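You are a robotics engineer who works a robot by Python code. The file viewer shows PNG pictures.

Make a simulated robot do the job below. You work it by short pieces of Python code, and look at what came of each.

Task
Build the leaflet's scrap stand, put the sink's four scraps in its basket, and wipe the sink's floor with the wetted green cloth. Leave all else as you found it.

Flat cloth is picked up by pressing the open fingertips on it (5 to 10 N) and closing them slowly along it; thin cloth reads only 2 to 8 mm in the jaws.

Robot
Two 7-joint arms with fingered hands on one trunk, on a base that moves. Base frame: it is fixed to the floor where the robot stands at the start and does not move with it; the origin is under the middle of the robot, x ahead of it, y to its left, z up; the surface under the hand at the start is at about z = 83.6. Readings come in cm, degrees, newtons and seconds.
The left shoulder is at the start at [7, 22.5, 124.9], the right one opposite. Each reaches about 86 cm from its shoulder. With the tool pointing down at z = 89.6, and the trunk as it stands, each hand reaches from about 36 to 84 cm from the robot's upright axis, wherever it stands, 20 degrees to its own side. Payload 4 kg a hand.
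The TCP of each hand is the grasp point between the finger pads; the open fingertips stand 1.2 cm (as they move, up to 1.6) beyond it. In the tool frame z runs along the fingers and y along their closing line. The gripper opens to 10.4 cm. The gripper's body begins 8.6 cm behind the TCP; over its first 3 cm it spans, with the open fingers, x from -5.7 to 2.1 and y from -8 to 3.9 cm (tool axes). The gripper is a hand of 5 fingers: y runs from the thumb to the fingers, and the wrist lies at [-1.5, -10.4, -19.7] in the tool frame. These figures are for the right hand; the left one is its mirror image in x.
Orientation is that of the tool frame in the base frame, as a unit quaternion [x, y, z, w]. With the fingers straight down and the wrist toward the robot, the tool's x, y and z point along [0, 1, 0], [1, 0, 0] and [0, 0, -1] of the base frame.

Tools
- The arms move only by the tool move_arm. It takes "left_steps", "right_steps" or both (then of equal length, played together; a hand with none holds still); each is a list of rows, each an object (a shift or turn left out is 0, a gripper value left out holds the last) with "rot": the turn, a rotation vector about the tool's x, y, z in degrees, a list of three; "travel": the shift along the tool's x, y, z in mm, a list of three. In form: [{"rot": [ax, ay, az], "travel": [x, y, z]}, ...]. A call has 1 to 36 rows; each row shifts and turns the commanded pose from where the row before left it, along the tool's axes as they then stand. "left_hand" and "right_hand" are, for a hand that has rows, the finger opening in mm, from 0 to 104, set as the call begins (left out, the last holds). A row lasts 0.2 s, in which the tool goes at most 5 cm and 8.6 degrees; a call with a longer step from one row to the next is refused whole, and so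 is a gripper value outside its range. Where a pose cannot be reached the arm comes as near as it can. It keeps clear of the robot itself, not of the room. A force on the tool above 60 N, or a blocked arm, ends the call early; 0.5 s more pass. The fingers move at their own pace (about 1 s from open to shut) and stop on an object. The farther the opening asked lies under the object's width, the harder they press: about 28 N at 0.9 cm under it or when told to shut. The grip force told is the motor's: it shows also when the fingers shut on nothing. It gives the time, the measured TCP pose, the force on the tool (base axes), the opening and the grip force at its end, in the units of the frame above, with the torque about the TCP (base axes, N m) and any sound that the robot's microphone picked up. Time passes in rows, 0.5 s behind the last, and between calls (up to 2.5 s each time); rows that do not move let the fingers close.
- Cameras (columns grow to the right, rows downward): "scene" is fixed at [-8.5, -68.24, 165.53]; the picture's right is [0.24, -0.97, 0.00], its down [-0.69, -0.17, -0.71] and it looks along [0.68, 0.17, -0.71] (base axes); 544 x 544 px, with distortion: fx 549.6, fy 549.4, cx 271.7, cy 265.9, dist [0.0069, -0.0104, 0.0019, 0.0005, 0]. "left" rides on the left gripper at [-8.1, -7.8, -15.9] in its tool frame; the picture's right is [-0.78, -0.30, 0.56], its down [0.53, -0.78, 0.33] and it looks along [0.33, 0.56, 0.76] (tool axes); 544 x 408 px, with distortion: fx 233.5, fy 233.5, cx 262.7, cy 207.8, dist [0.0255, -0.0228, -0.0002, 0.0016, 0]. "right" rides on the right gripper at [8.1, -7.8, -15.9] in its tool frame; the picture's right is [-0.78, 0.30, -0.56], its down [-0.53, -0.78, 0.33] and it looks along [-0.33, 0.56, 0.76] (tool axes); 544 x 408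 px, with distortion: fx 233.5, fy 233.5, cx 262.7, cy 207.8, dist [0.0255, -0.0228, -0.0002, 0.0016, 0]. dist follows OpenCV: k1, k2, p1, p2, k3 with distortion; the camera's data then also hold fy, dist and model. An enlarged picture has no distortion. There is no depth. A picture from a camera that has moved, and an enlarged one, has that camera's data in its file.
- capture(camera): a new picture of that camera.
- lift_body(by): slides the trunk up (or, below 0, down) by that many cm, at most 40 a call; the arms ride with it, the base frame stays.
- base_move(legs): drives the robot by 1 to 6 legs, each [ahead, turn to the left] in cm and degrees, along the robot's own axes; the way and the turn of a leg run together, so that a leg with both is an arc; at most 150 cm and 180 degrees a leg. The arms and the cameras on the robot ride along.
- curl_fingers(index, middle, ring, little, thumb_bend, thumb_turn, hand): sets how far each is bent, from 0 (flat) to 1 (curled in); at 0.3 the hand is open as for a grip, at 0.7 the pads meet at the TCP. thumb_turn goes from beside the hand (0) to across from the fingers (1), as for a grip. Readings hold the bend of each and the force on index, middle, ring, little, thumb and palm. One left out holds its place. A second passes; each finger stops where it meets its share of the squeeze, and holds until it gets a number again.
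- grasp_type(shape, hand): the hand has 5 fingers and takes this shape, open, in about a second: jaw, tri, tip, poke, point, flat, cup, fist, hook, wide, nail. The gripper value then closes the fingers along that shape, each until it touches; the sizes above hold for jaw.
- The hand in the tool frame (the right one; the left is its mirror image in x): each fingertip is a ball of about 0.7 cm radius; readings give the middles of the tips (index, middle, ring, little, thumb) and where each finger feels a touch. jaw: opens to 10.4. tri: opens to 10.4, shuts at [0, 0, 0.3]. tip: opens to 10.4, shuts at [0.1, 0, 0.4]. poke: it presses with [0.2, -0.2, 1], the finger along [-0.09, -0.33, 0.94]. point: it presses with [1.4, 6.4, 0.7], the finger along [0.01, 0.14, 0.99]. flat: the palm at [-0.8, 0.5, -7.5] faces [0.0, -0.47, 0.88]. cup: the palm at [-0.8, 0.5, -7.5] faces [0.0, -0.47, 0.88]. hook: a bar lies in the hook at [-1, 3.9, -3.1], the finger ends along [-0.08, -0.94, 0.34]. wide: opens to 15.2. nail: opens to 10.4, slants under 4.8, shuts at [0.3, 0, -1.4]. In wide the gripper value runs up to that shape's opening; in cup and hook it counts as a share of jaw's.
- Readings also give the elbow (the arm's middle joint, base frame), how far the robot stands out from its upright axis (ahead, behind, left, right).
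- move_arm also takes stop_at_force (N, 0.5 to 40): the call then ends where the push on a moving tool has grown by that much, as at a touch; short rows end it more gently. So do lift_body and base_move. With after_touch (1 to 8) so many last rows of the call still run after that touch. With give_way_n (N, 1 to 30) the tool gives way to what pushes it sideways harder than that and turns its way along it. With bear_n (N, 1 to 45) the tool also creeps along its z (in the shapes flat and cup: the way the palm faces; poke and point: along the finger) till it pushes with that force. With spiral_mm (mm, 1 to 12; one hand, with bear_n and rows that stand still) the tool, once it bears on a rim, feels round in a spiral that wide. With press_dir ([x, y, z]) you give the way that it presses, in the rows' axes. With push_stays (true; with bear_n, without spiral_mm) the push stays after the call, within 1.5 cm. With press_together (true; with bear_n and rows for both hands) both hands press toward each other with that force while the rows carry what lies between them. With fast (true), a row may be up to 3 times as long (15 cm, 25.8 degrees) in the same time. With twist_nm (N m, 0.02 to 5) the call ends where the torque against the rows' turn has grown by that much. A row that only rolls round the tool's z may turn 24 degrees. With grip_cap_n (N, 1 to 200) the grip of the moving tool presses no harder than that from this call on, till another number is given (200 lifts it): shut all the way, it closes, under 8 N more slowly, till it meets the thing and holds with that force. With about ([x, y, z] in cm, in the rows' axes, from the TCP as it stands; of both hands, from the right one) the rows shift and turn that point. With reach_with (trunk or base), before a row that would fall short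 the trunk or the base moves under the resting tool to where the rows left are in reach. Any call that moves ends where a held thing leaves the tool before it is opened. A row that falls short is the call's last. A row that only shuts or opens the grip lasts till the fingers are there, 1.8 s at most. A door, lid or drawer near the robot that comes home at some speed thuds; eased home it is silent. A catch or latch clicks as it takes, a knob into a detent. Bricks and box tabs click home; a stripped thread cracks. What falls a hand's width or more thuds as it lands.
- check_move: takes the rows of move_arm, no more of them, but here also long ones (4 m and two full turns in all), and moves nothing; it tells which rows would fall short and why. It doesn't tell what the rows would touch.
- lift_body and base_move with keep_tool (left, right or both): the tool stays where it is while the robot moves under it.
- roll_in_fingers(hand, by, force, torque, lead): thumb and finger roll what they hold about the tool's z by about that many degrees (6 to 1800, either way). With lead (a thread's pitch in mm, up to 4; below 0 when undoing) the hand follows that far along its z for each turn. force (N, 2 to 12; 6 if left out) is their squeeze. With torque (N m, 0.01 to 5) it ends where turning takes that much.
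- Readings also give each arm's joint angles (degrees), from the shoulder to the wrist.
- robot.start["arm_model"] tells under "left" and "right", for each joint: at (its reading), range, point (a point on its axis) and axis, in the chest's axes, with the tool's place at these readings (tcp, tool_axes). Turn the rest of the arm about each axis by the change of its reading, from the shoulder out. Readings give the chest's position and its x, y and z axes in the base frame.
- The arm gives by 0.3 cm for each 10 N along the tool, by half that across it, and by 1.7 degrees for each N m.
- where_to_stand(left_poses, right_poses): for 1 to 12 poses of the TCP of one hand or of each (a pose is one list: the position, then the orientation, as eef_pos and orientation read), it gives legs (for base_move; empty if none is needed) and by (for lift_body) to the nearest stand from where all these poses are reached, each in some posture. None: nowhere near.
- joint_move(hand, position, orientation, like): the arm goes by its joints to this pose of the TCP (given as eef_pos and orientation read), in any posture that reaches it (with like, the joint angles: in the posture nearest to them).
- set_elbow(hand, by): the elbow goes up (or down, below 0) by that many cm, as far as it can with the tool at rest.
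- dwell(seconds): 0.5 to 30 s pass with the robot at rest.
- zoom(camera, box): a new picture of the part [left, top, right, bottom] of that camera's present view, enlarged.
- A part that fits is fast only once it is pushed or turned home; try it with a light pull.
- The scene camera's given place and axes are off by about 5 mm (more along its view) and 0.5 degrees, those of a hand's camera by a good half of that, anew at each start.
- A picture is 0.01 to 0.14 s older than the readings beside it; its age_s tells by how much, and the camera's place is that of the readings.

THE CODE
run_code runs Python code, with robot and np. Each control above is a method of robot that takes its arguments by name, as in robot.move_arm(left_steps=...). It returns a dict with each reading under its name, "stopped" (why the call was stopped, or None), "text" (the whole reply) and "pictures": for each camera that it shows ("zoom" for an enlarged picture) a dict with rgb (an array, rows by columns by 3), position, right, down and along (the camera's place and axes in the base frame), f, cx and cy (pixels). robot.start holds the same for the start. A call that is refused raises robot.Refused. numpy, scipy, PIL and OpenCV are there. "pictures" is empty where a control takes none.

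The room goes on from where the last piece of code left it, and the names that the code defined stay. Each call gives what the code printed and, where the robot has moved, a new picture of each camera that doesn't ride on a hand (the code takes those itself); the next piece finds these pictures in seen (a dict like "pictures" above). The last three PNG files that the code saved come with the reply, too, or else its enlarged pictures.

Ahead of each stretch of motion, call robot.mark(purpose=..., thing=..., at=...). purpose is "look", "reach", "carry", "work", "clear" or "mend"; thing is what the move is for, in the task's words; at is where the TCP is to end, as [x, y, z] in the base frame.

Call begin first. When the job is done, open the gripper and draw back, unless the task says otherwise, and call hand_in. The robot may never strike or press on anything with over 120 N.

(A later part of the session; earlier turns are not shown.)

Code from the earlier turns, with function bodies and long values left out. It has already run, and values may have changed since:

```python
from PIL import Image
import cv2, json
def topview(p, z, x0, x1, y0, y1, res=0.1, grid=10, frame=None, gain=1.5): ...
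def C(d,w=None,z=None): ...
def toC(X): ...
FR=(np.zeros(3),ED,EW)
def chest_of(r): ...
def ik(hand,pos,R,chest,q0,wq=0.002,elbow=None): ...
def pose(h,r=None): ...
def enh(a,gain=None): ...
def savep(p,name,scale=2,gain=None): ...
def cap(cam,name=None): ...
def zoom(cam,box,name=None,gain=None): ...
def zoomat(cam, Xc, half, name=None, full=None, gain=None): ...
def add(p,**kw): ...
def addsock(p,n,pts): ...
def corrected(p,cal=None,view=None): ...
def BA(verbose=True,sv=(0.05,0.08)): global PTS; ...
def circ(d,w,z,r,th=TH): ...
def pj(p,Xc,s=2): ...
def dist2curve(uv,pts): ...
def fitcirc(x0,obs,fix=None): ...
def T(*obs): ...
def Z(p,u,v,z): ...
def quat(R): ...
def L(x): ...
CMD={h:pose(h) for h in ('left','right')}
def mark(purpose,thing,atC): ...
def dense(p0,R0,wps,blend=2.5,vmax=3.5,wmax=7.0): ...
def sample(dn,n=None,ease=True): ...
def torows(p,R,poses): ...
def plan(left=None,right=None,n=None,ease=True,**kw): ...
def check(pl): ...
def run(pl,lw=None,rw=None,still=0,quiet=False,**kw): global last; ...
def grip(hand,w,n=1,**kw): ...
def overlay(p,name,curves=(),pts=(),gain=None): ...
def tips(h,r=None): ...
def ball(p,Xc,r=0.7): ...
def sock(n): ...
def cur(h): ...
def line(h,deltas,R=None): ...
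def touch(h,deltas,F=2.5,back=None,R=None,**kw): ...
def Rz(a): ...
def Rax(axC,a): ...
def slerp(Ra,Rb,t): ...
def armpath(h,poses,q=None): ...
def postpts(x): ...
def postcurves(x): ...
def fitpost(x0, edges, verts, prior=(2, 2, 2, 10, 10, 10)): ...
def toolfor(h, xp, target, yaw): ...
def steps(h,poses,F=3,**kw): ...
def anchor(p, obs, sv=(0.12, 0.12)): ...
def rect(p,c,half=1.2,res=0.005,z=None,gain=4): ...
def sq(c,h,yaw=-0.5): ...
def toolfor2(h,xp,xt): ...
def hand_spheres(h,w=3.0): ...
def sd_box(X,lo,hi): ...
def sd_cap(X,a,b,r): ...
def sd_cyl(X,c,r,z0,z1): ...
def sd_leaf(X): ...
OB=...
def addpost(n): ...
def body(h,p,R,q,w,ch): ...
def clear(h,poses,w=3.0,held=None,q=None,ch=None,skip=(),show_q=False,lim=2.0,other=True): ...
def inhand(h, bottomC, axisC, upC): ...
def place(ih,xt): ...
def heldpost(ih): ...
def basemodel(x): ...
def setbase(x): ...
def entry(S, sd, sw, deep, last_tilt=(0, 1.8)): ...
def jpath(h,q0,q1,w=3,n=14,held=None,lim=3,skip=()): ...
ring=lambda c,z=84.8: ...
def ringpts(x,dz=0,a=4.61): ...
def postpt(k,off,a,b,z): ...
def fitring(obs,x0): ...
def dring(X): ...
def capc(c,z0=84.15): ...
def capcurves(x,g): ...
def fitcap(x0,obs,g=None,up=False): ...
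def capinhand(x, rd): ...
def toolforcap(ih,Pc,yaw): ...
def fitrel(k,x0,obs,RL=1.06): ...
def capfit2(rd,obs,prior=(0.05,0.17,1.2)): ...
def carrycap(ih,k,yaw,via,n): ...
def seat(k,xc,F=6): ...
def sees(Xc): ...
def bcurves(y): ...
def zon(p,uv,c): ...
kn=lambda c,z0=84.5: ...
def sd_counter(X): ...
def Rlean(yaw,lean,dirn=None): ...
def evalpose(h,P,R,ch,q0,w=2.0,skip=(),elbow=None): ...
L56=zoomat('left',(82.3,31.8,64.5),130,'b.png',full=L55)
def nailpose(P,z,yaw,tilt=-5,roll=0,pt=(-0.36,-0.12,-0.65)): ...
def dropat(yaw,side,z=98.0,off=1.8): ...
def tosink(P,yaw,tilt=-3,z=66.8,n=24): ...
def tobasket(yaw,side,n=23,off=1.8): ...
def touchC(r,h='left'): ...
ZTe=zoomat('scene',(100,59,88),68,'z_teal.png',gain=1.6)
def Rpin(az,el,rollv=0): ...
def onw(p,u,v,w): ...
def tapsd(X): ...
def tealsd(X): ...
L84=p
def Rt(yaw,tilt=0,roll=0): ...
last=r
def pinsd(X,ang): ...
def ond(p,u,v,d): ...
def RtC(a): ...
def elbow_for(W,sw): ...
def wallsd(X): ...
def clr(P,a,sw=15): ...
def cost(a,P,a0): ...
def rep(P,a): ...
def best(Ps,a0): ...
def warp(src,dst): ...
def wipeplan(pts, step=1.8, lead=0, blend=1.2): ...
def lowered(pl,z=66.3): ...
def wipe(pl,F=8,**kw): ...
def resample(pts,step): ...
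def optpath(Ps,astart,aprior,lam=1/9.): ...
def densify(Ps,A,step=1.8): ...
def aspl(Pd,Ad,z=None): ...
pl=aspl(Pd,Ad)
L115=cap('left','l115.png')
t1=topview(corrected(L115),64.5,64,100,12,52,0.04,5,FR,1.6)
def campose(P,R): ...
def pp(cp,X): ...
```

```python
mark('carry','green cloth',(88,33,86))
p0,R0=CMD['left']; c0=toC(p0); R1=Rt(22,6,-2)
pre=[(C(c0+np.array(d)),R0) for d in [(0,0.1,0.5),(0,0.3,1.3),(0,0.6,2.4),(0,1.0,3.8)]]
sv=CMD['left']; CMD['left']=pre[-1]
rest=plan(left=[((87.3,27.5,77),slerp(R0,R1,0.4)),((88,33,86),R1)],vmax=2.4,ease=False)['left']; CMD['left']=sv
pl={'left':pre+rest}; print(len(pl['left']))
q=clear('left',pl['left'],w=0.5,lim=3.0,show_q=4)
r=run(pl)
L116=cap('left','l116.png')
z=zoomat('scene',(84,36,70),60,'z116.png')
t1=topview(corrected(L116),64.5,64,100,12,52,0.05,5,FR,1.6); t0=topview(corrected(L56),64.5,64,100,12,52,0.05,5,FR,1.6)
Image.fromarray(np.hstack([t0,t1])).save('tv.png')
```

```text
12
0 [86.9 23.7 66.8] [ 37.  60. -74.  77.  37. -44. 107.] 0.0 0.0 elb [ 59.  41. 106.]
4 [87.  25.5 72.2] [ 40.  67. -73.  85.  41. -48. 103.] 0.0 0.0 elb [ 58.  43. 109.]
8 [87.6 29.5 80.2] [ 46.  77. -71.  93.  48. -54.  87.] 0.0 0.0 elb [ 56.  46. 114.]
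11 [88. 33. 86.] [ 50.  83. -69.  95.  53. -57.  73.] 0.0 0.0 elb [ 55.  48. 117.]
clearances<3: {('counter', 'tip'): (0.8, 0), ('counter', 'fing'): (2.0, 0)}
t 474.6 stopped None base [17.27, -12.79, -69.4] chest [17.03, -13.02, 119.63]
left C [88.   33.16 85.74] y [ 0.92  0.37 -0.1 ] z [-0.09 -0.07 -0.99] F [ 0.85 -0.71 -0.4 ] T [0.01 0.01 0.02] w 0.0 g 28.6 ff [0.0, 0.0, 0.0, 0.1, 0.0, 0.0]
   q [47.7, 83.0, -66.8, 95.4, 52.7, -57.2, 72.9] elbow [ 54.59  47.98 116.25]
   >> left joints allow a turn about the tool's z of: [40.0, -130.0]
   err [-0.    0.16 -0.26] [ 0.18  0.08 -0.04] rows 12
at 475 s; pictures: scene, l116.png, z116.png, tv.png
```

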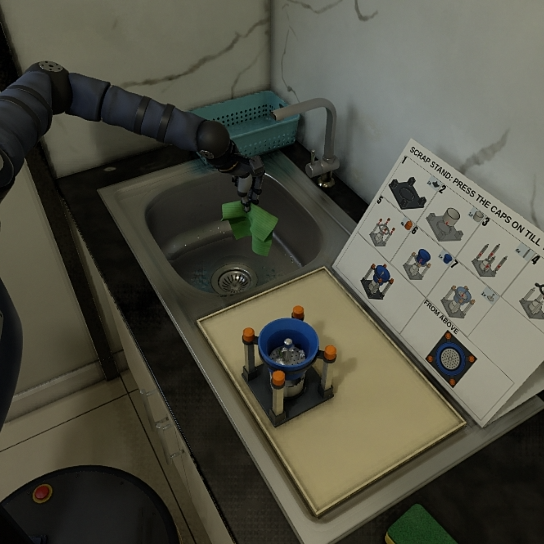

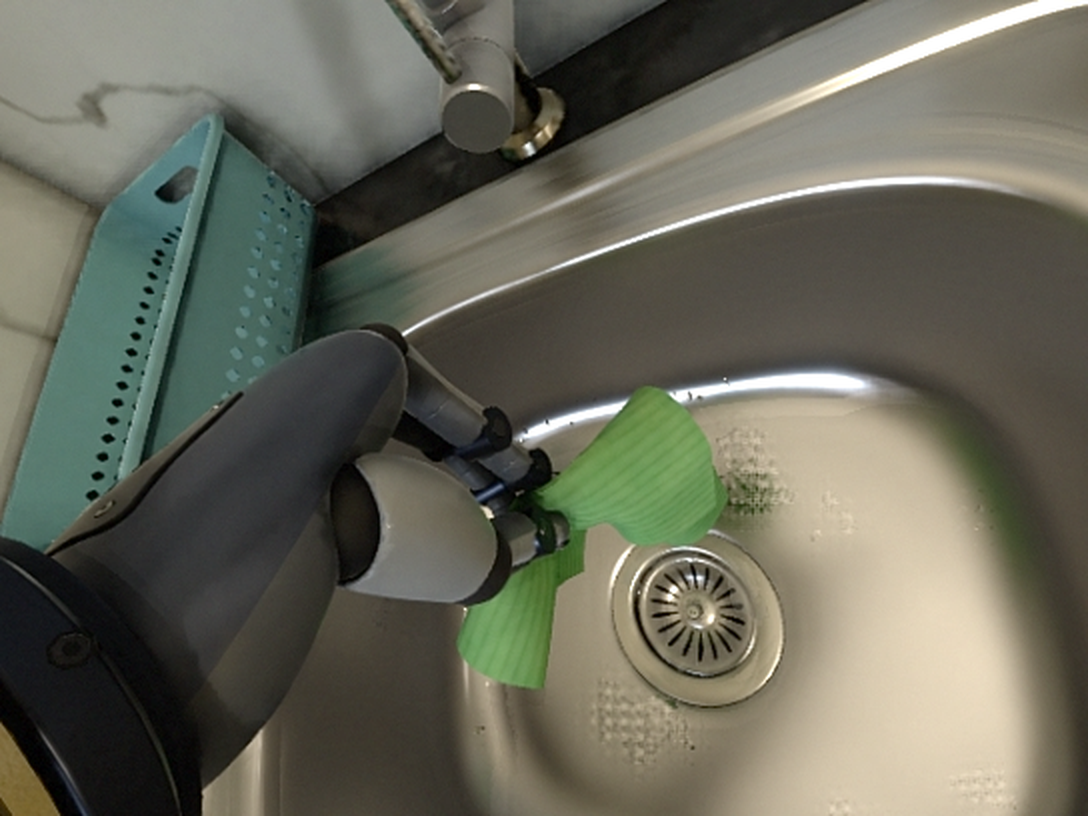

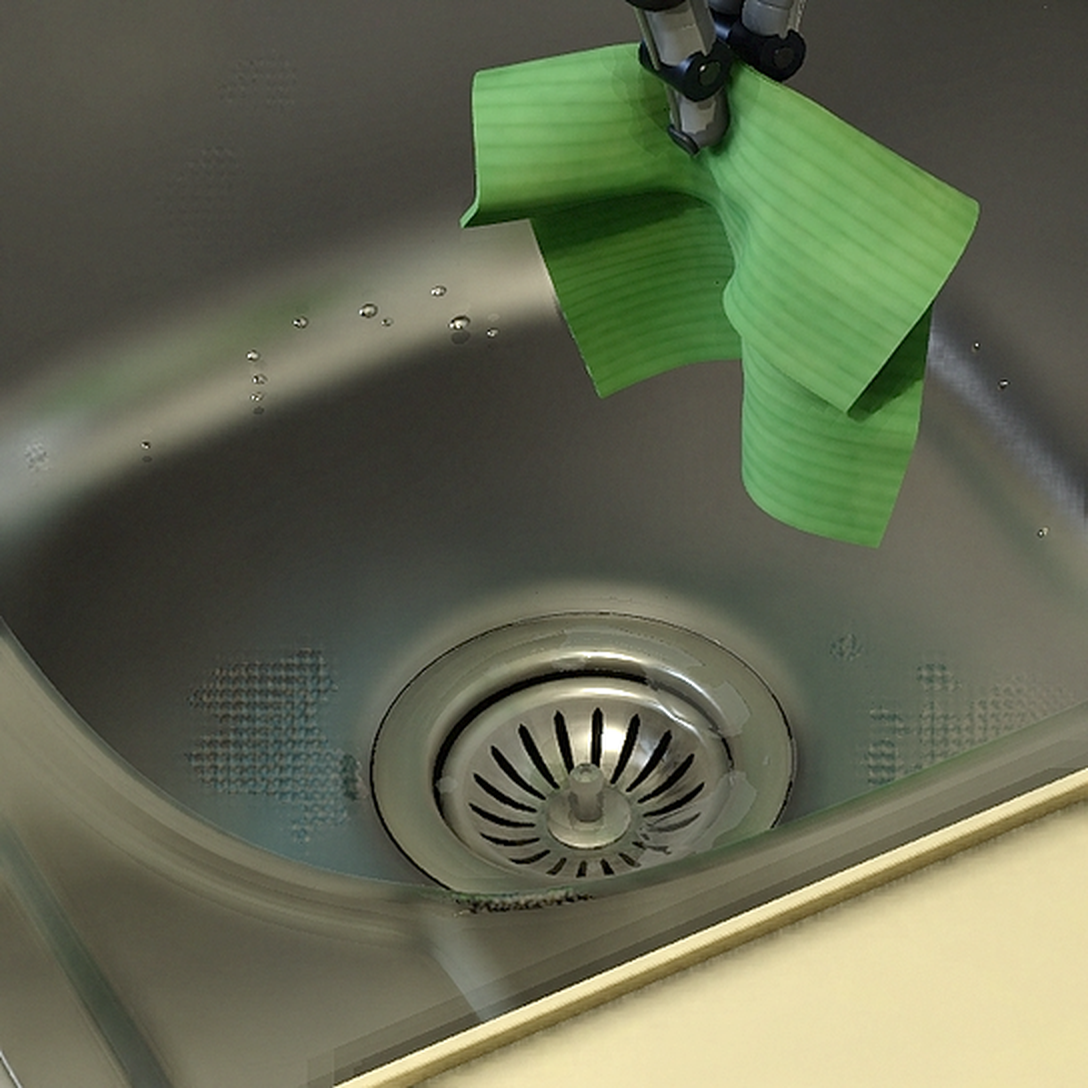

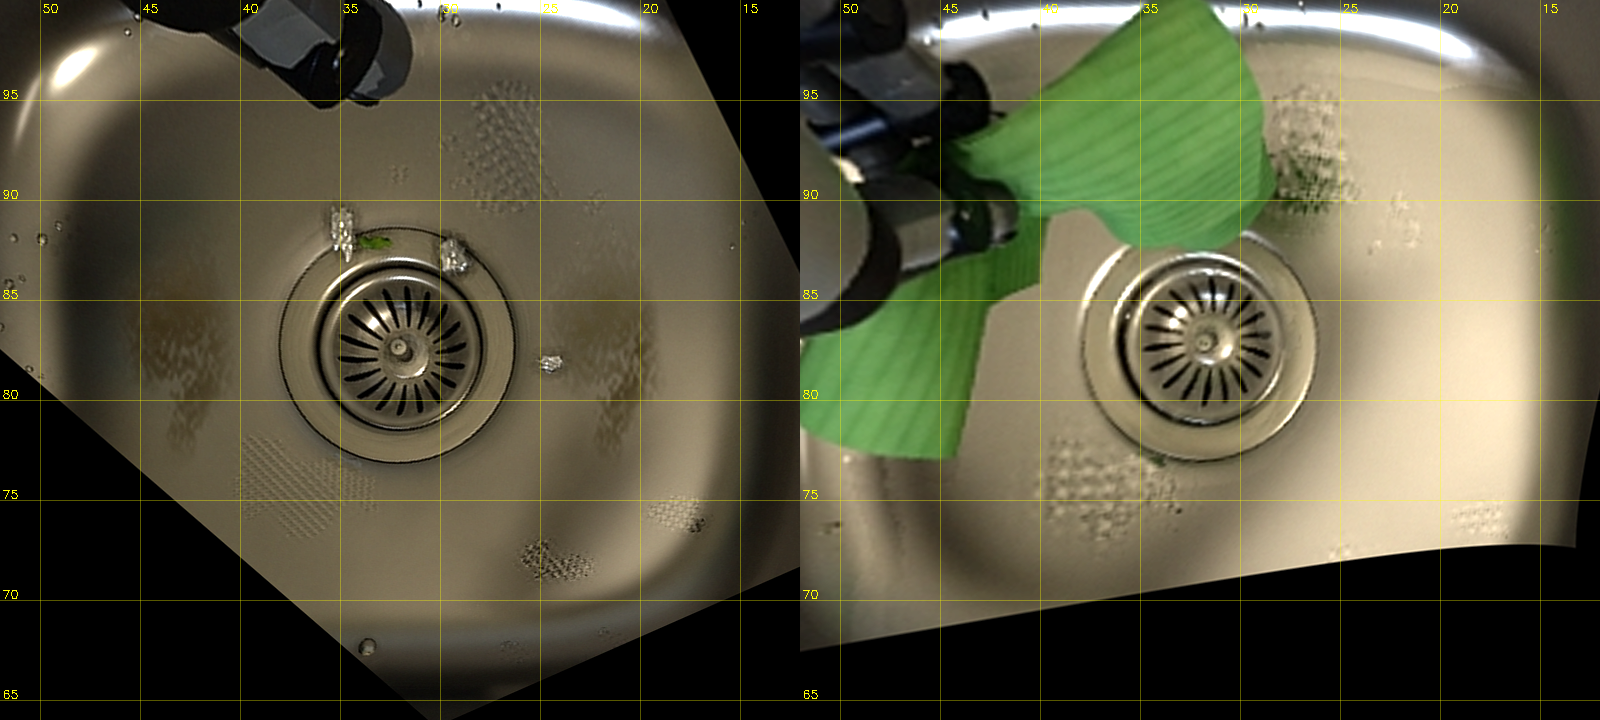

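```python
za=zoomat('left',(82,22,64.7),55,'za.png'); zb=zoomat('scene',(82.5,43,64.7),26,'zb.png')
def enh(p,size=700):
    a=np.asarray(p['rgb']).astype(float); 
    ch=(a[...,0]+a[...,1])/2-a[...,2]; lum=a.mean(2)+1
    y=cv2.GaussianBlur(ch/lum,(0,0),1.5); y=(y-np.median(y))*1500+128
    hp=cv2.GaussianBlur(lum,(0,0),1.5)/cv2.GaussianBlur(lum,(0,0),14); hp=(hp-1)*1500+128
    out=[np.clip(a*128/np.median(lum),0,255),np.repeat(np.clip(y,0,255)[...,None],3,2),np.repeat(np.clip(hp,0,255)[...,None],3,2)]
    return cv2.resize(np.hstack(out).astype(np.uint8),(1500,int(500*a.shape[0]/a.shape[1])))
Image.fromarray(np.vstack([enh(za),enh(zb)])).save('enh.png')
ZS116=zoomat('scene',(88,33,81),40,'zs116.png'); ZL116=zoomat('left',(88,33,81),105,'zl116.png')
```

```text
Traceback (most recent call last):
  File "code12", line 27, in zoomat
    return zoom(cam,[u-half,v-hv,u+half,v+hv],name,gain)
  File "code12", line 20, in zoom
    if name: savep(p,name,2,gain)
             ~~~~~^^^^^^^^^^^^^^^
  File "code12", line 13, in savep
    im=Image.fromarray(enh(p['rgb'],gain)); im=im.resize((im.width*scale,im.height*scale),Image.LANCZOS); im.save(name)
                       ~~~^^^^^^^^^^^^^^^
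  File "code288", line 3, in enh
    a=np.asarray(p['rgb']).astype(float);
                 ~^^^^^^^
IndexError: only integers, slices (`:`), ellipsis (`...`), numpy.newaxis (`None`) and integer or boolean arrays are valid indices
at 476 s; pictures: za.png, zb.png, enh.png
```

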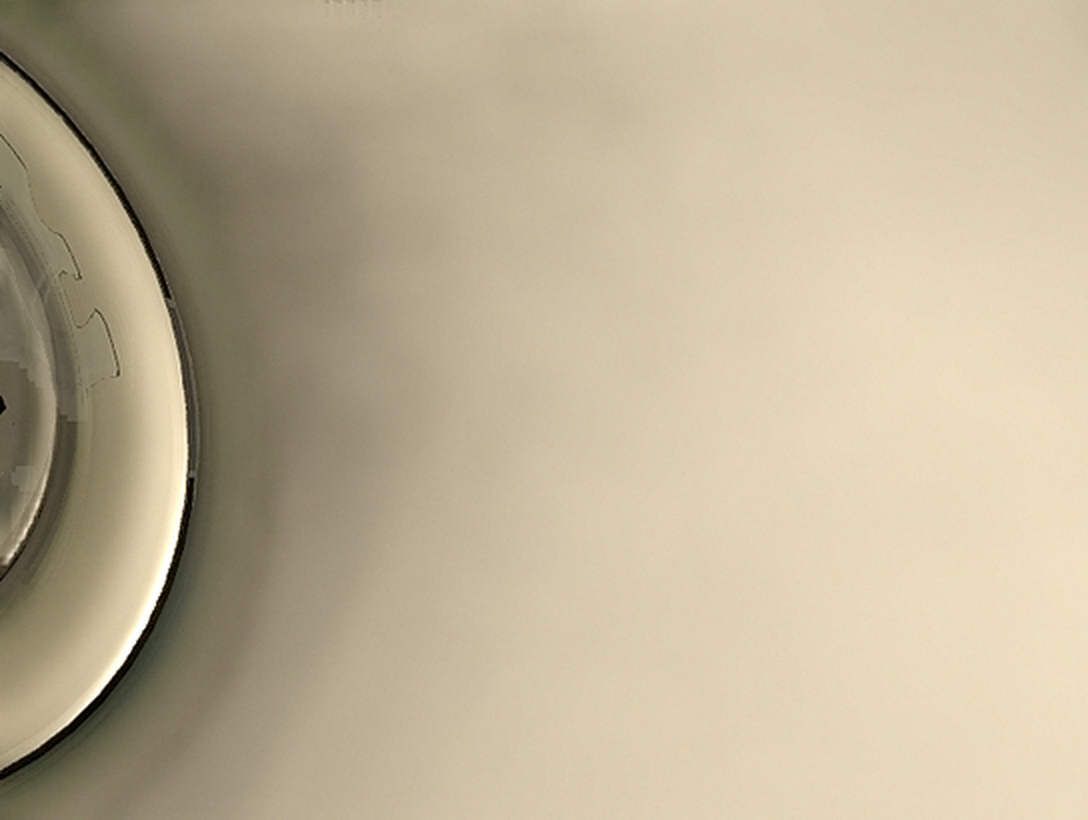

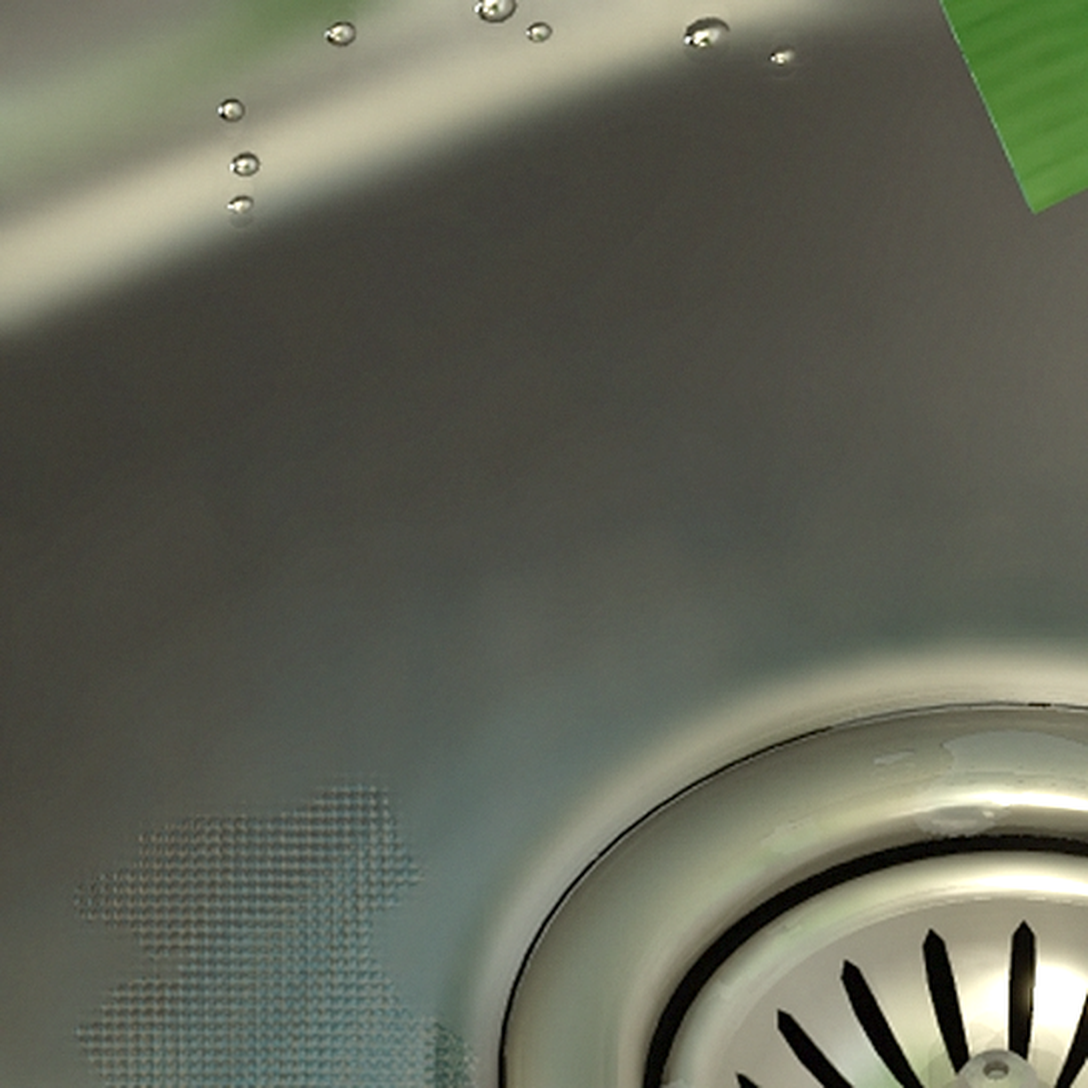

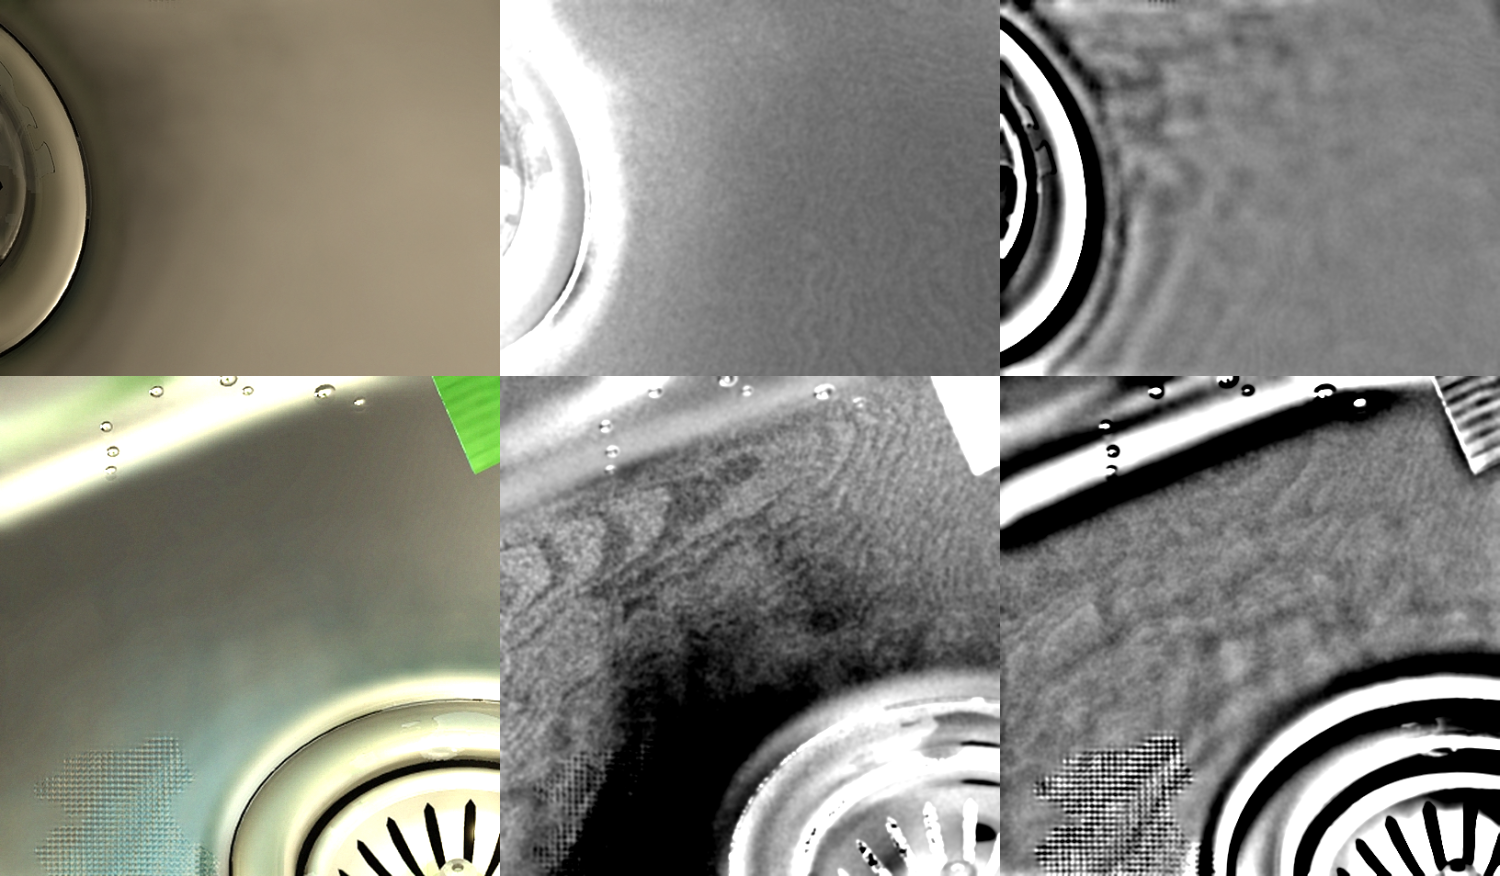

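```python
enh3=enh
def enh(rgb,gain=None):
    a=np.asarray(rgb).astype(float)
    if gain is None: gain=min(235/max(np.percentile(a,99),1),3.0)
    return np.clip(a*gain,0,255).astype(np.uint8)
ZS116=zoomat('scene',(88,33,81),40,'zs116.png'); ZL116=zoomat('left',(88,33,81),105,'zl116.png')
savep(L84,'l84.png')
```

```text
at 476 s; pictures: zs116.png, zl116.png, l84.png
```

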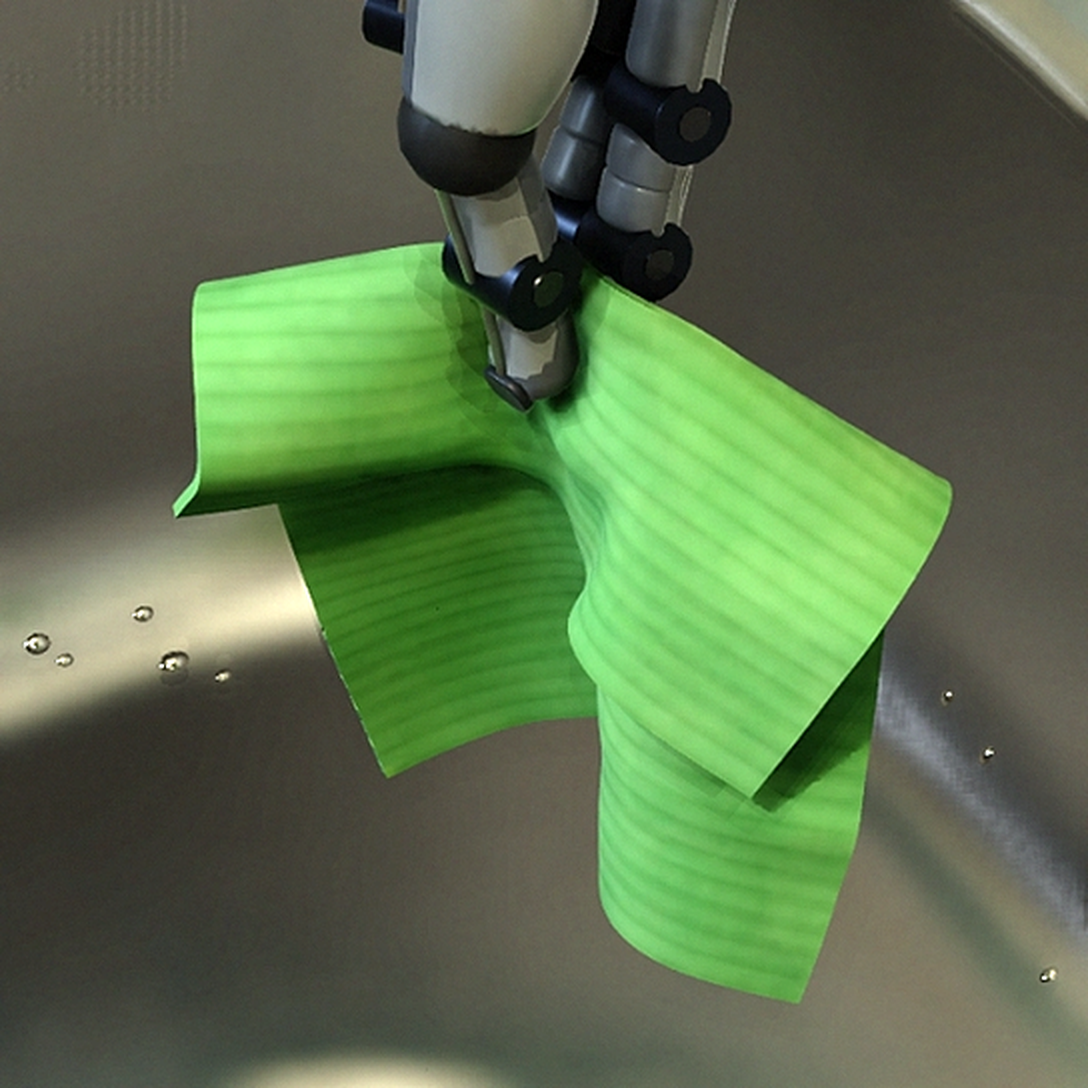

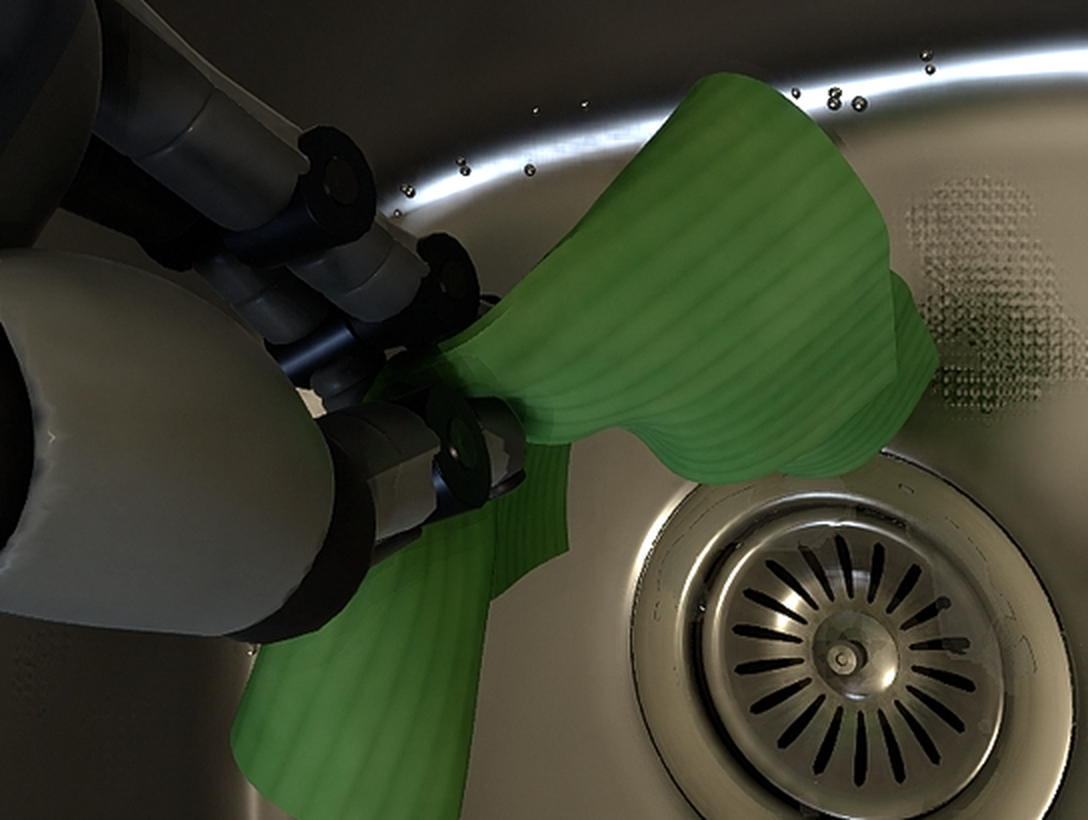

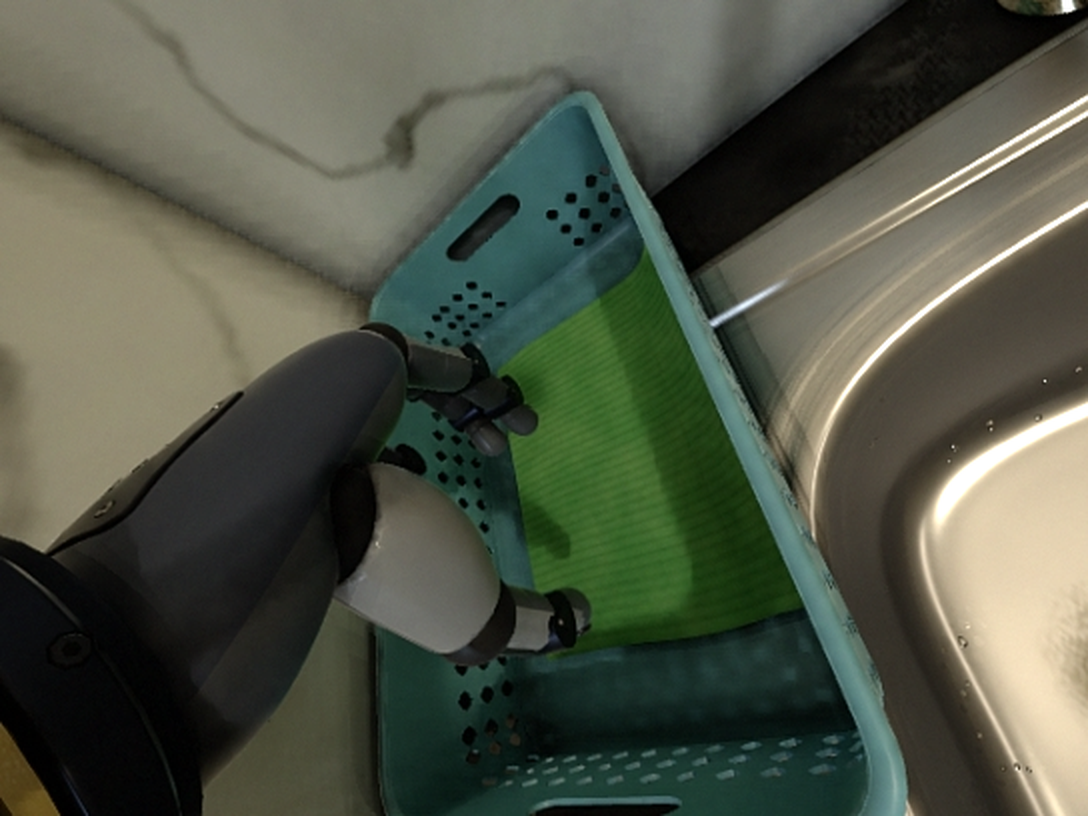

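```python
pts={'A ridge right':((950,490),(725,74)),'B short right':((755,797),(897,370)),'C long right':((800,1002),(938,360)),'D long left':((388,776),(568,548)),'E ridge left':((197,285),(233,745))}
P0,R0=pose('left'); HX={}
for k,(a,b) in pts.items():
    X,e=T((ZS116,*a),(ZL116,*b)); HX[k]=X; print(k,X.round(1),np.round(e,2),'rel',(X-toC(P0)).round(1))
X,e=T((ZS116,175,515),(L116,545,686)); HX['F']=X; print('F',X.round(1),np.round(e,2),'rel',(X-toC(P0)).round(1))
v=HX['A ridge right']-HX['E ridge left']; print('ridge',v,np.linalg.norm(v),np.degrees(np.arctan2(v[1],v[0])))
v=HX['C long right']-HX['D long left']; print('long edge',v,np.linalg.norm(v),np.degrees(np.arctan2(v[1],v[0])))
v=HX['B short right']-HX['F']; print('short edge',v,np.linalg.norm(v),np.degrees(np.arctan2(v[1],v[0])))
t0=topview(corrected(L84),84.8,84,115,46,70,0.04,5,FR,1.8); Image.fromarray(t0).save('tv.png')
savep(ZTe,'zte.png')
```

```text
A ridge right [93.2 28.6 82.7] [0.09 0.09] rel [ 5.2 -4.6 -3.1]
B short right [88.5 27.2 78.8] [0.1 0.1] rel [ 0.5 -6.  -6.9]
C long right [89.3 27.  73.6] [0.09 0.09] rel [  1.3  -6.1 -12.1]
D long left [85.8 35.9 73.6] [0.09 0.09] rel [ -2.2   2.7 -12.1]
E ridge left [83.1 36.6 85.5] [0.1 0.1] rel [-4.9  3.5 -0.2]
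F [81.3 34.3 82.9] [0.12 0.12] rel [-6.7  1.1 -2.8]
ridge [10.13 -8.05 -2.86] 13.256888451869742 -38.47107601973817
long edge [ 3.52 -8.85  0.01] 9.522721041180642 -68.31834550783186
short edge [ 7.23 -7.09 -4.12] 10.935397768485458 -44.43081652892492
at 476 s; pictures: tv.png, zte.png
```

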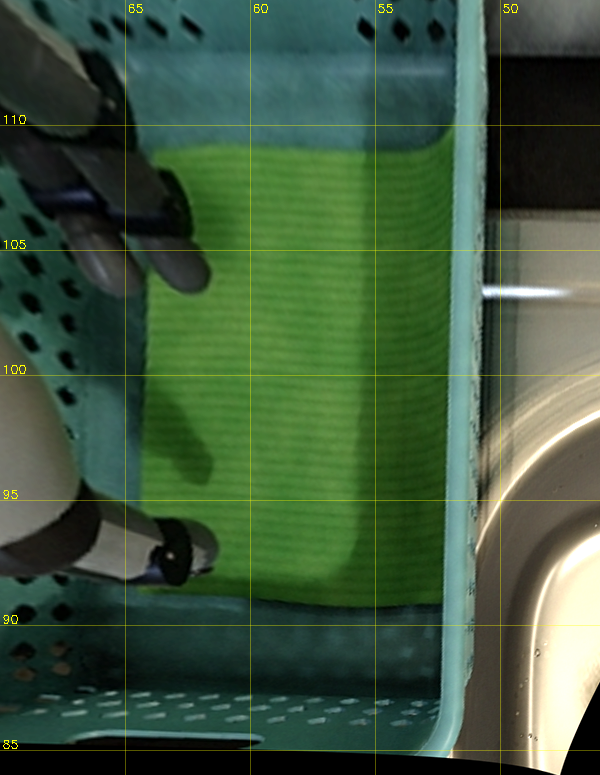

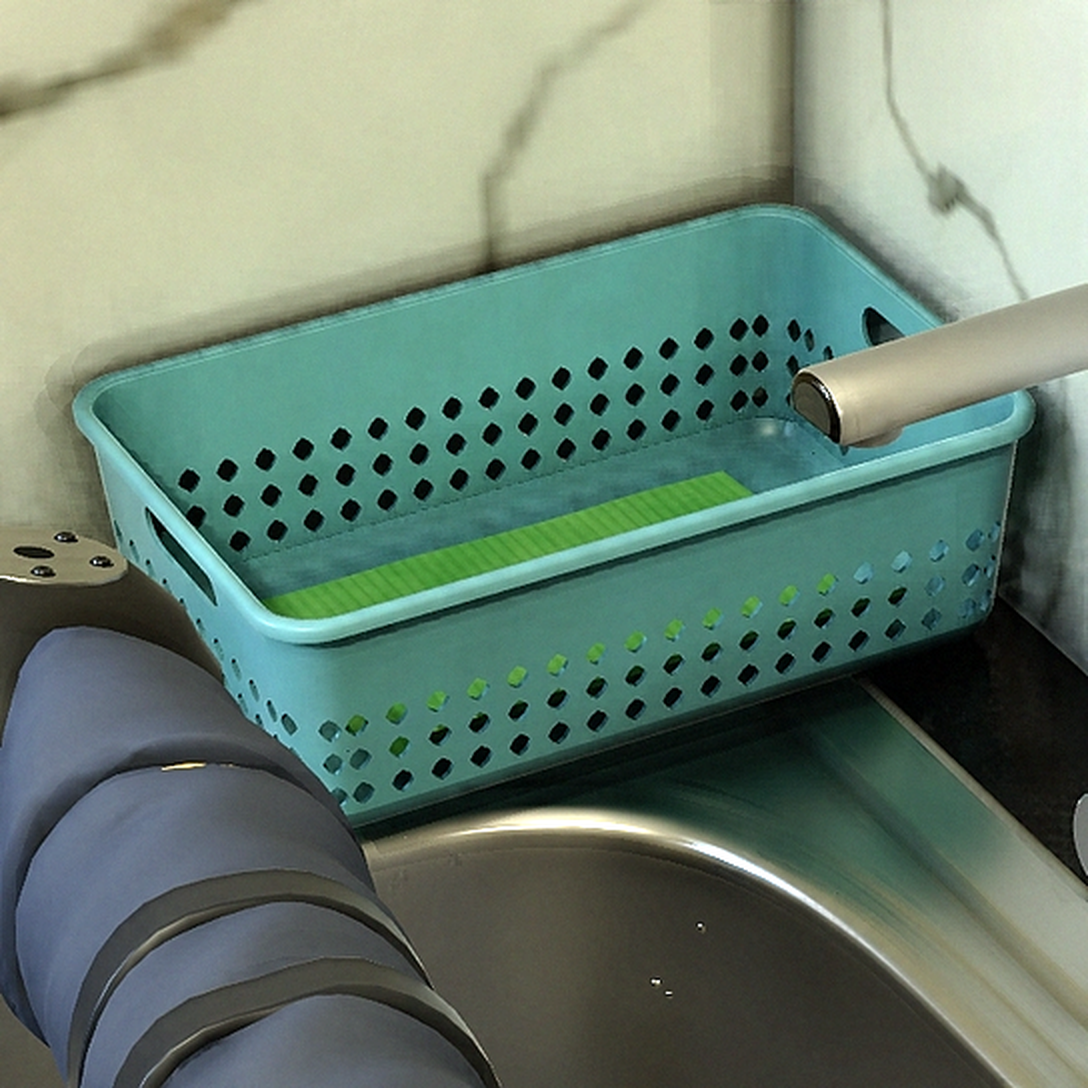

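```python
ch=chest_of(last); q0=np.array(last['left_joint angles'])
def fulleval(P,a,q0,w=0.5):
    R=Rt(*a); q,ep,er=ik('left',C(P),R,ch,q0,wq=0.003); X,rad,nm,pts=body('left',C(P),R,q,w,ch); nm=np.array(nm)
    out={}
    for k in ('teal','sidewall','backwall','tap','counter'):
        dv=OB[k](X)-rad
        if k=='counter': dv=np.where(np.isin(nm,['tip','fing','thumb']),9,dv)
        j=dv.argmin(); out[k]=(round(float(dv[j]),1),str(nm[j]))
    return q.round(0).astype(int).tolist(),round(ep+er/10,1),{k:v for k,v in out.items() if v[0]<4.5},'W',pts[5].round(0),'E',pts[3].round(0)
for yaw in (-18,-28,-38):
    for tilt,roll in ((0,10),(0,18),(-8,14),(-8,22),(-15,18)):
        print(yaw,tilt,roll,*fulleval((96.7,58.2,86.2),(yaw,tilt,roll),q0))
print()
for P in ((101,58.2,98),(103,58.2,98),(105,58.2,98)):
    for a in ((-28,-20,24),(-28,-30,28),(-20,-30,22),(-20,-40,22)):
        print(P,a,*fulleval(P,a,q0))
```

```text
-18 0 10 [56, 63, -32, 9, 90, -52, -68] 0.2 {'teal': (2.7, 'thumb'), 'sidewall': (3.6, 'wrist')} W [ 86.  59. 106.] E [ 62.  41. 112.]
-18 0 18 [38, 72, -38, 35, 95, -40, -51] 0.0 {'teal': (2.3, 'palm')} W [ 85.  57. 105.] E [ 57.  45. 112.]
-18 -8 14 [26, 70, -18, 34, 102, -41, -62] 0.0 {'teal': (1.6, 'thumb'), 'sidewall': (3.9, 'wrist')} W [ 83.  59. 104.] E [ 56.  46. 110.]
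-18 -8 22 [16, 76, -24, 46, 102, -27, -51] 0.0 {'teal': (1.3, 'thumb')} W [ 83.  57. 103.] E [ 54.  48. 112.]
-18 -15 18 [58, 81, -95, 43, -1, 21, 83] 0.0 {'teal': (0.6, 'flange'), 'sidewall': (4.3, 'wrist')} W [ 81.  59. 102.] E [ 56.  48. 116.]
-28 0 10 [58, 64, -37, 8, 100, -56, -81] 1.1 {'teal': (2.8, 'thumb'), 'sidewall': (1.8, 'wrist')} W [ 85.  60. 106.] E [ 62.  41. 113.]
-28 0 18 [42, 68, -29, 24, 97, -49, -73] 0.0 {'teal': (2.3, 'thumb'), 'sidewall': (4.2, 'wrist')} W [ 85.  59. 105.] E [ 59.  44. 111.]
-28 -8 14 [63, 68, -110, 11, 2, 49, 85] 0.1 {'teal': (1.6, 'thumb'), 'sidewall': (1.6, 'wrist')} W [ 84.  61. 104.] E [ 61.  42. 112.]
-28 -8 22 [65, 79, -102, 37, -12, 29, 84] 0.0 {'teal': (1.2, 'thumb'), 'sidewall': (3.9, 'wrist')} W [ 82.  59. 103.] E [ 57.  46. 116.]
-28 -15 18 [55, 76, -94, 28, 4, 38, 73] 0.0 {'teal': (0.6, 'flange'), 'sidewall': (1.6, 'wrist')} W [ 81.  62. 102.] E [ 57.  46. 114.]
-38 0 10 [57, 64, -40, 7, 106, -59, -91] 2.1 {'teal': (2.7, 'fing'), 'sidewall': (0.1, 'wrist')} W [ 85.  61. 106.] E [ 62.  41. 113.]
-38 0 18 [56, 64, -31, 8, 98, -56, -95] 0.5 {'teal': (2.3, 'fing'), 'sidewall': (2.3, 'wrist')} W [ 85.  60. 105.] E [ 62.  41. 112.]
-38 -8 14 [57, 66, -82, 7, -20, 56, 78] 1.3 {'teal': (1.9, 'thumb'), 'sidewall': (-0.6, 'wrist')} W [ 83.  62. 104.] E [ 61.  42. 112.]
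-38 -8 22 [61, 71, -104, 18, 0, 47, 70] 0.0 {'teal': (1.3, 'thumb'), 'sidewall': (1.5, 'wrist')} W [ 83.  62. 103.] E [ 59.  44. 113.]
-38 -15 18 [52, 67, -84, 7, -3, 56, 68] 0.8 {'teal': (0.6, 'flange'), 'sidewall': (-1.0, 'wrist')} W [ 81.  63. 102.] E [ 60.  43. 111.]

(101, 58.2, 98) (-28, -20, 24) [74, 81, -91, 35, -22, 35, 86] 0.0 {'sidewall': (2.4, 'wrist')} W [ 84.  61. 112.] E [ 57.  47. 118.]
(101, 58.2, 98) (-28, -30, 28) [54, 84, -76, 39, 7, 32, 60] 0.0 {'sidewall': (1.7, 'wrist')} W [ 82.  61. 109.] E [ 55.  48. 117.]
(101, 58.2, 98) (-20, -30, 22) [56, 85, -77, 44, 1, 24, 72] 0.0 {'sidewall': (2.9, 'wrist')} W [ 82.  60. 109.] E [ 54.  49. 117.]
(101, 58.2, 98) (-20, -40, 22) [42, 84, -70, 42, 33, 31, 46] 0.0 {'sidewall': (1.8, 'wrist')} W [ 80.  61. 106.] E [ 54.  49. 116.]
(103, 58.2, 98) (-28, -20, 24) [55, 67, -18, 19, 100, -49, -89] 0.0 {'sidewall': (2.4, 'wrist')} W [ 86.  61. 112.] E [ 60.  43. 114.]
(103, 58.2, 98) (-28, -30, 28) [64, 77, -86, 28, 5, 36, 62] 0.0 {'sidewall': (1.7, 'wrist')} W [ 84.  61. 109.] E [ 58.  46. 116.]
(103, 58.2, 98) (-20, -30, 22) [66, 80, -87, 35, 0, 28, 74] 0.0 {'sidewall': (2.9, 'wrist')} W [ 84.  60. 109.] E [ 57.  47. 117.]
(103, 58.2, 98) (-20, -40, 22) [51, 79, -74, 32, 24, 34, 53] 0.0 {'sidewall': (1.8, 'wrist')} W [ 82.  61. 106.] E [ 56.  47. 115.]
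(105, 58.2, 98) (-28, -20, 24) [78, 65, -115, 7, 4, 45, 78] 0.9 {'sidewall': (2.4, 'wrist')} W [ 87.  60. 112.] E [ 63.  41. 116.]
(105, 58.2, 98) (-28, -30, 28) [68, 67, -88, 9, 3, 45, 64] 0.3 {'sidewall': (1.7, 'wrist')} W [ 85.  61. 109.] E [ 62.  42. 114.]
(105, 58.2, 98) (-20, -30, 22) [72, 71, -98, 19, 6, 35, 73] 0.0 {'sidewall': (2.9, 'wrist')} W [ 86.  60. 109.] E [ 60.  43. 115.]
(105, 58.2, 98) (-20, -40, 22) [61, 69, -86, 13, 21, 42, 59] 0.1 {'sidewall': (1.8, 'wrist')} W [ 84.  61. 106.] E [ 60.  43. 113.]
at 476 s; pictures: none, as the robot has not moved
```

```python
Pn,Rn=pose('left')
HELD=[list(Rn.T@(C(X)-Pn))+[0.2] for X in HX.values()]
HELD.append(list((np.array(HELD[2][:3])+np.array(HELD[3][:3]))/2)+[0.2])
for P,a in [((88,42,106),(5,4,8)),((96,54,107.5),(-8,-4,16)),((101.5,58.4,105),(-13,-12,20)),((102,58.4,98),(-13,-12,20)),((102,58.4,98),(-13,-18,20)),((96.5,58.4,92.5),(-15,-4,17)),((95.3,58.4,89),(-16,1,16)),((96.7,58.4,86.2),(-16,1,16))]:
    print(P,a,*fulleval(P,a,q0))
    H=toC(C(P)+np.array(HELD)[:,:3]@Rt(*a).T); print('     long corners',H[2].round(1),H[3].round(1),'ridge',H[0].round(1),H[4].round(1),'short',H[1].round(1),H[5].round(1))
```

```text
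(88, 42, 106) (5, 4, 8) [61, 94, -51, 93, 70, -74, 28] 0.0 {} W [ 79.  40. 126.] E [ 50.  51. 121.]
     long corners [87.7 38.  93. ] [87.  47.3 94.6] ridge [ 91.7  36.7 102. ] [ 84.3  46.8 106.6] short [86.9 37.4 98.1] [ 82.   45.5 103.6]
(96, 54, 107.5) (-8, -4, 16) [65, 87, -50, 63, 75, -60, -14] 0.0 {} W [ 84.  52. 126.] E [ 54.  49. 120.]
     long corners [96.8 51.7 94.1] [98.  60.7 97. ] ridge [ 98.9  48.4 103.3] [ 93.5  59.4 108.3] short [95.1 50.8 98.9] [ 91.4  59.1 105. ]
(101.5, 58.4, 105) (-13, -12, 20) [65, 78, -46, 40, 83, -48, -41] 0.0 {} W [ 86.  57. 122.] E [ 58.  46. 117.]
     long corners [104.1  56.5  91.7] [105.7  65.2  95.3] ridge [104.5  52.7 101. ] [ 99.4  64.  105.7] short [101.6  55.6  96.3] [ 97.9  64.1 102.1]
(102, 58.4, 98) (-13, -12, 20) [53, 75, -41, 36, 90, -40, -45] 0.0 {} W [ 87.  57. 115.] E [ 58.  45. 115.]
     long corners [104.6  56.5  84.7] [106.2  65.2  88.3] ridge [105.   52.7  94. ] [99.9 64.  98.7] short [102.1  55.6  89.3] [98.4 64.1 95.1]
(102, 58.4, 98) (-13, -18, 20) [40, 77, -33, 41, 99, -33, -49] 0.0 {} W [ 85.  57. 113.] E [ 56.  47. 114.]
     long corners [105.9  56.2  85.1] [107.3  64.9  88.6] ridge [105.3  52.6  94.4] [100.   64.1  98.4] short [102.9  55.4  89.4] [98.8 64.1 94.6]
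(96.5, 58.4, 92.5) (-15, -4, 17) [40, 82, -48, 46, 102, -38, -41] 0.0 {} W [ 84.  57. 111.] E [ 55.  48. 116.]
     long corners [97.1 56.2 79. ] [99.4 65.  82.1] ridge [98.8 52.6 88.2] [94.7 64.1 93.4] short [95.3 55.5 83.9] [92.6 64.1 90. ]
(95.3, 58.4, 89) (-16, 1, 16) [38, 78, -44, 42, 98, -42, -42] 0.0 {'teal': (2.7, 'thumb')} W [ 84.  57. 109.] E [ 56.  47. 114.]
     long corners [94.7 56.3 75.5] [97.3 65.  78.4] ridge [97.1 52.6 84.5] [93.6 64.1 90.1] short [93.3 55.5 80.5] [91.2 64.1 86.9]
(96.7, 58.4, 86.2) (-16, 1, 16) [42, 70, -38, 30, 93, -43, -50] 0.0 {'teal': (2.6, 'thumb')} W [ 86.  57. 106.] E [ 58.  44. 111.]
     long corners [96.1 56.3 72.7] [98.7 65.  75.6] ridge [98.5 52.6 81.7] [95.  64.1 87.3] short [94.7 55.5 77.7] [92.6 64.1 84.1]
at 476 s; pictures: none, as the robot has not moved
```

```python
aT=(-13,-14,20)
way=[((87.2,38,98),Rt(12,5,3)),((89,44,107.5),Rt(2,2,9)),((96,53.5,108.5),Rt(-8,-5,16)),((101.3,58,106),Rt(*aT)),((102,58,99.5),Rt(*aT))]
pl=plan(left=way,vmax=3.0); print(len(pl['left']))
q=clear('left',pl['left'],w=0.5,held=HELD,lim=4.0,show_q=3)
check(pl)
```

```text
19
0 [87.9 33.3 86.8] [ 48.  84. -66.  96.  54. -58.  71.] 0.0 0.0 elb [ 54.  48. 117.]
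3 [87.4 36.6 94.7] [ 53.  91. -62.  99.  63. -62.  55.] 0.0 0.0 elb [ 52.  50. 120.]
6 [ 88.   40.7 102.3] [ 58.  95. -55.  95.  69. -68.  36.] 0.0 0.0 elb [ 50.  51. 121.]
9 [ 90.5  46.  107.7] [ 62.  94. -50.  85.  72. -69.  14.] 0.0 0.0 elb [ 50.  51. 121.]
12 [ 95.7  53.  108.3] [ 64.  89. -49.  66.  74. -60. -10.] 0.0 0.0 elb [ 53.  49. 120.]
15 [101.2  57.9 105.1] [ 62.  81. -46.  45.  86. -45. -38.] 0.0 0.0 elb [ 56.  47. 118.]
18 [102.   58.   99.5] [ 54.  78. -47.  40.  94. -37. -43.] 0.0 0.0 elb [ 57.  46. 116.]
clearances<4: {('teal', 'held'): (1.1, 18), ('sidewall', 'held'): (3.1, 18), ('counter', 'held'): (2.2, 18)}
every row is in reach
left fingertips at the last pose, as now bent (base frame): [[112.7, -32.0, 98.5], [114.0, -30.7, 99.1], [112.2, -29.4, 105.9], [112.8, -28.7, 106.8], [112.5, -30.6, 98.4]]
at 476 s; pictures: scene
```

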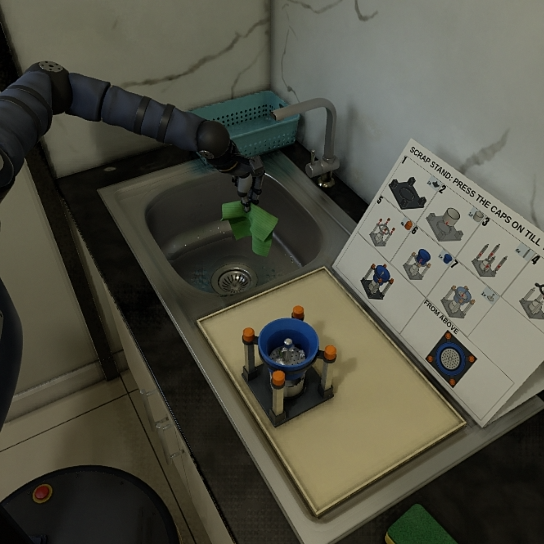

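```python
mark('carry','green cloth',(102,58,99.5))
r=run(pl)
L117=cap('left','l117.png')
ZS117=zoomat('scene',(100,58,92),62,'zs117.png')
ZL117=zoomat('left',(102,58,93),120,'zl117.png')
```

```text
t 480.8 stopped None base [17.27, -12.79, -69.4] chest [17.05, -12.94, 119.8]
left C [102.05  58.    99.18] y [ 0.94 -0.26  0.23] z [ 0.3   0.28 -0.91] F [ 0.   -0.42 -0.1 ] T [-0.01  0.01  0.03] w 0.0 g 27.7 ff [0.1, 0.1, 0.0, 0.0, 0.1, 0.0]
   q [55.2, 77.3, -48.1, 39.6, 94.7, -36.9, -43.9] elbow [ 57.19  45.96 116.07]
   >> left joints allow a turn about the tool's z of: [10.0, 0.0]
   err [ 0.05 -0.   -0.32] [ 0.19  0.3  -0.1 ] rows 19
at 481 s; pictures: scene, l117.png, zs117.png, zl117.png
```

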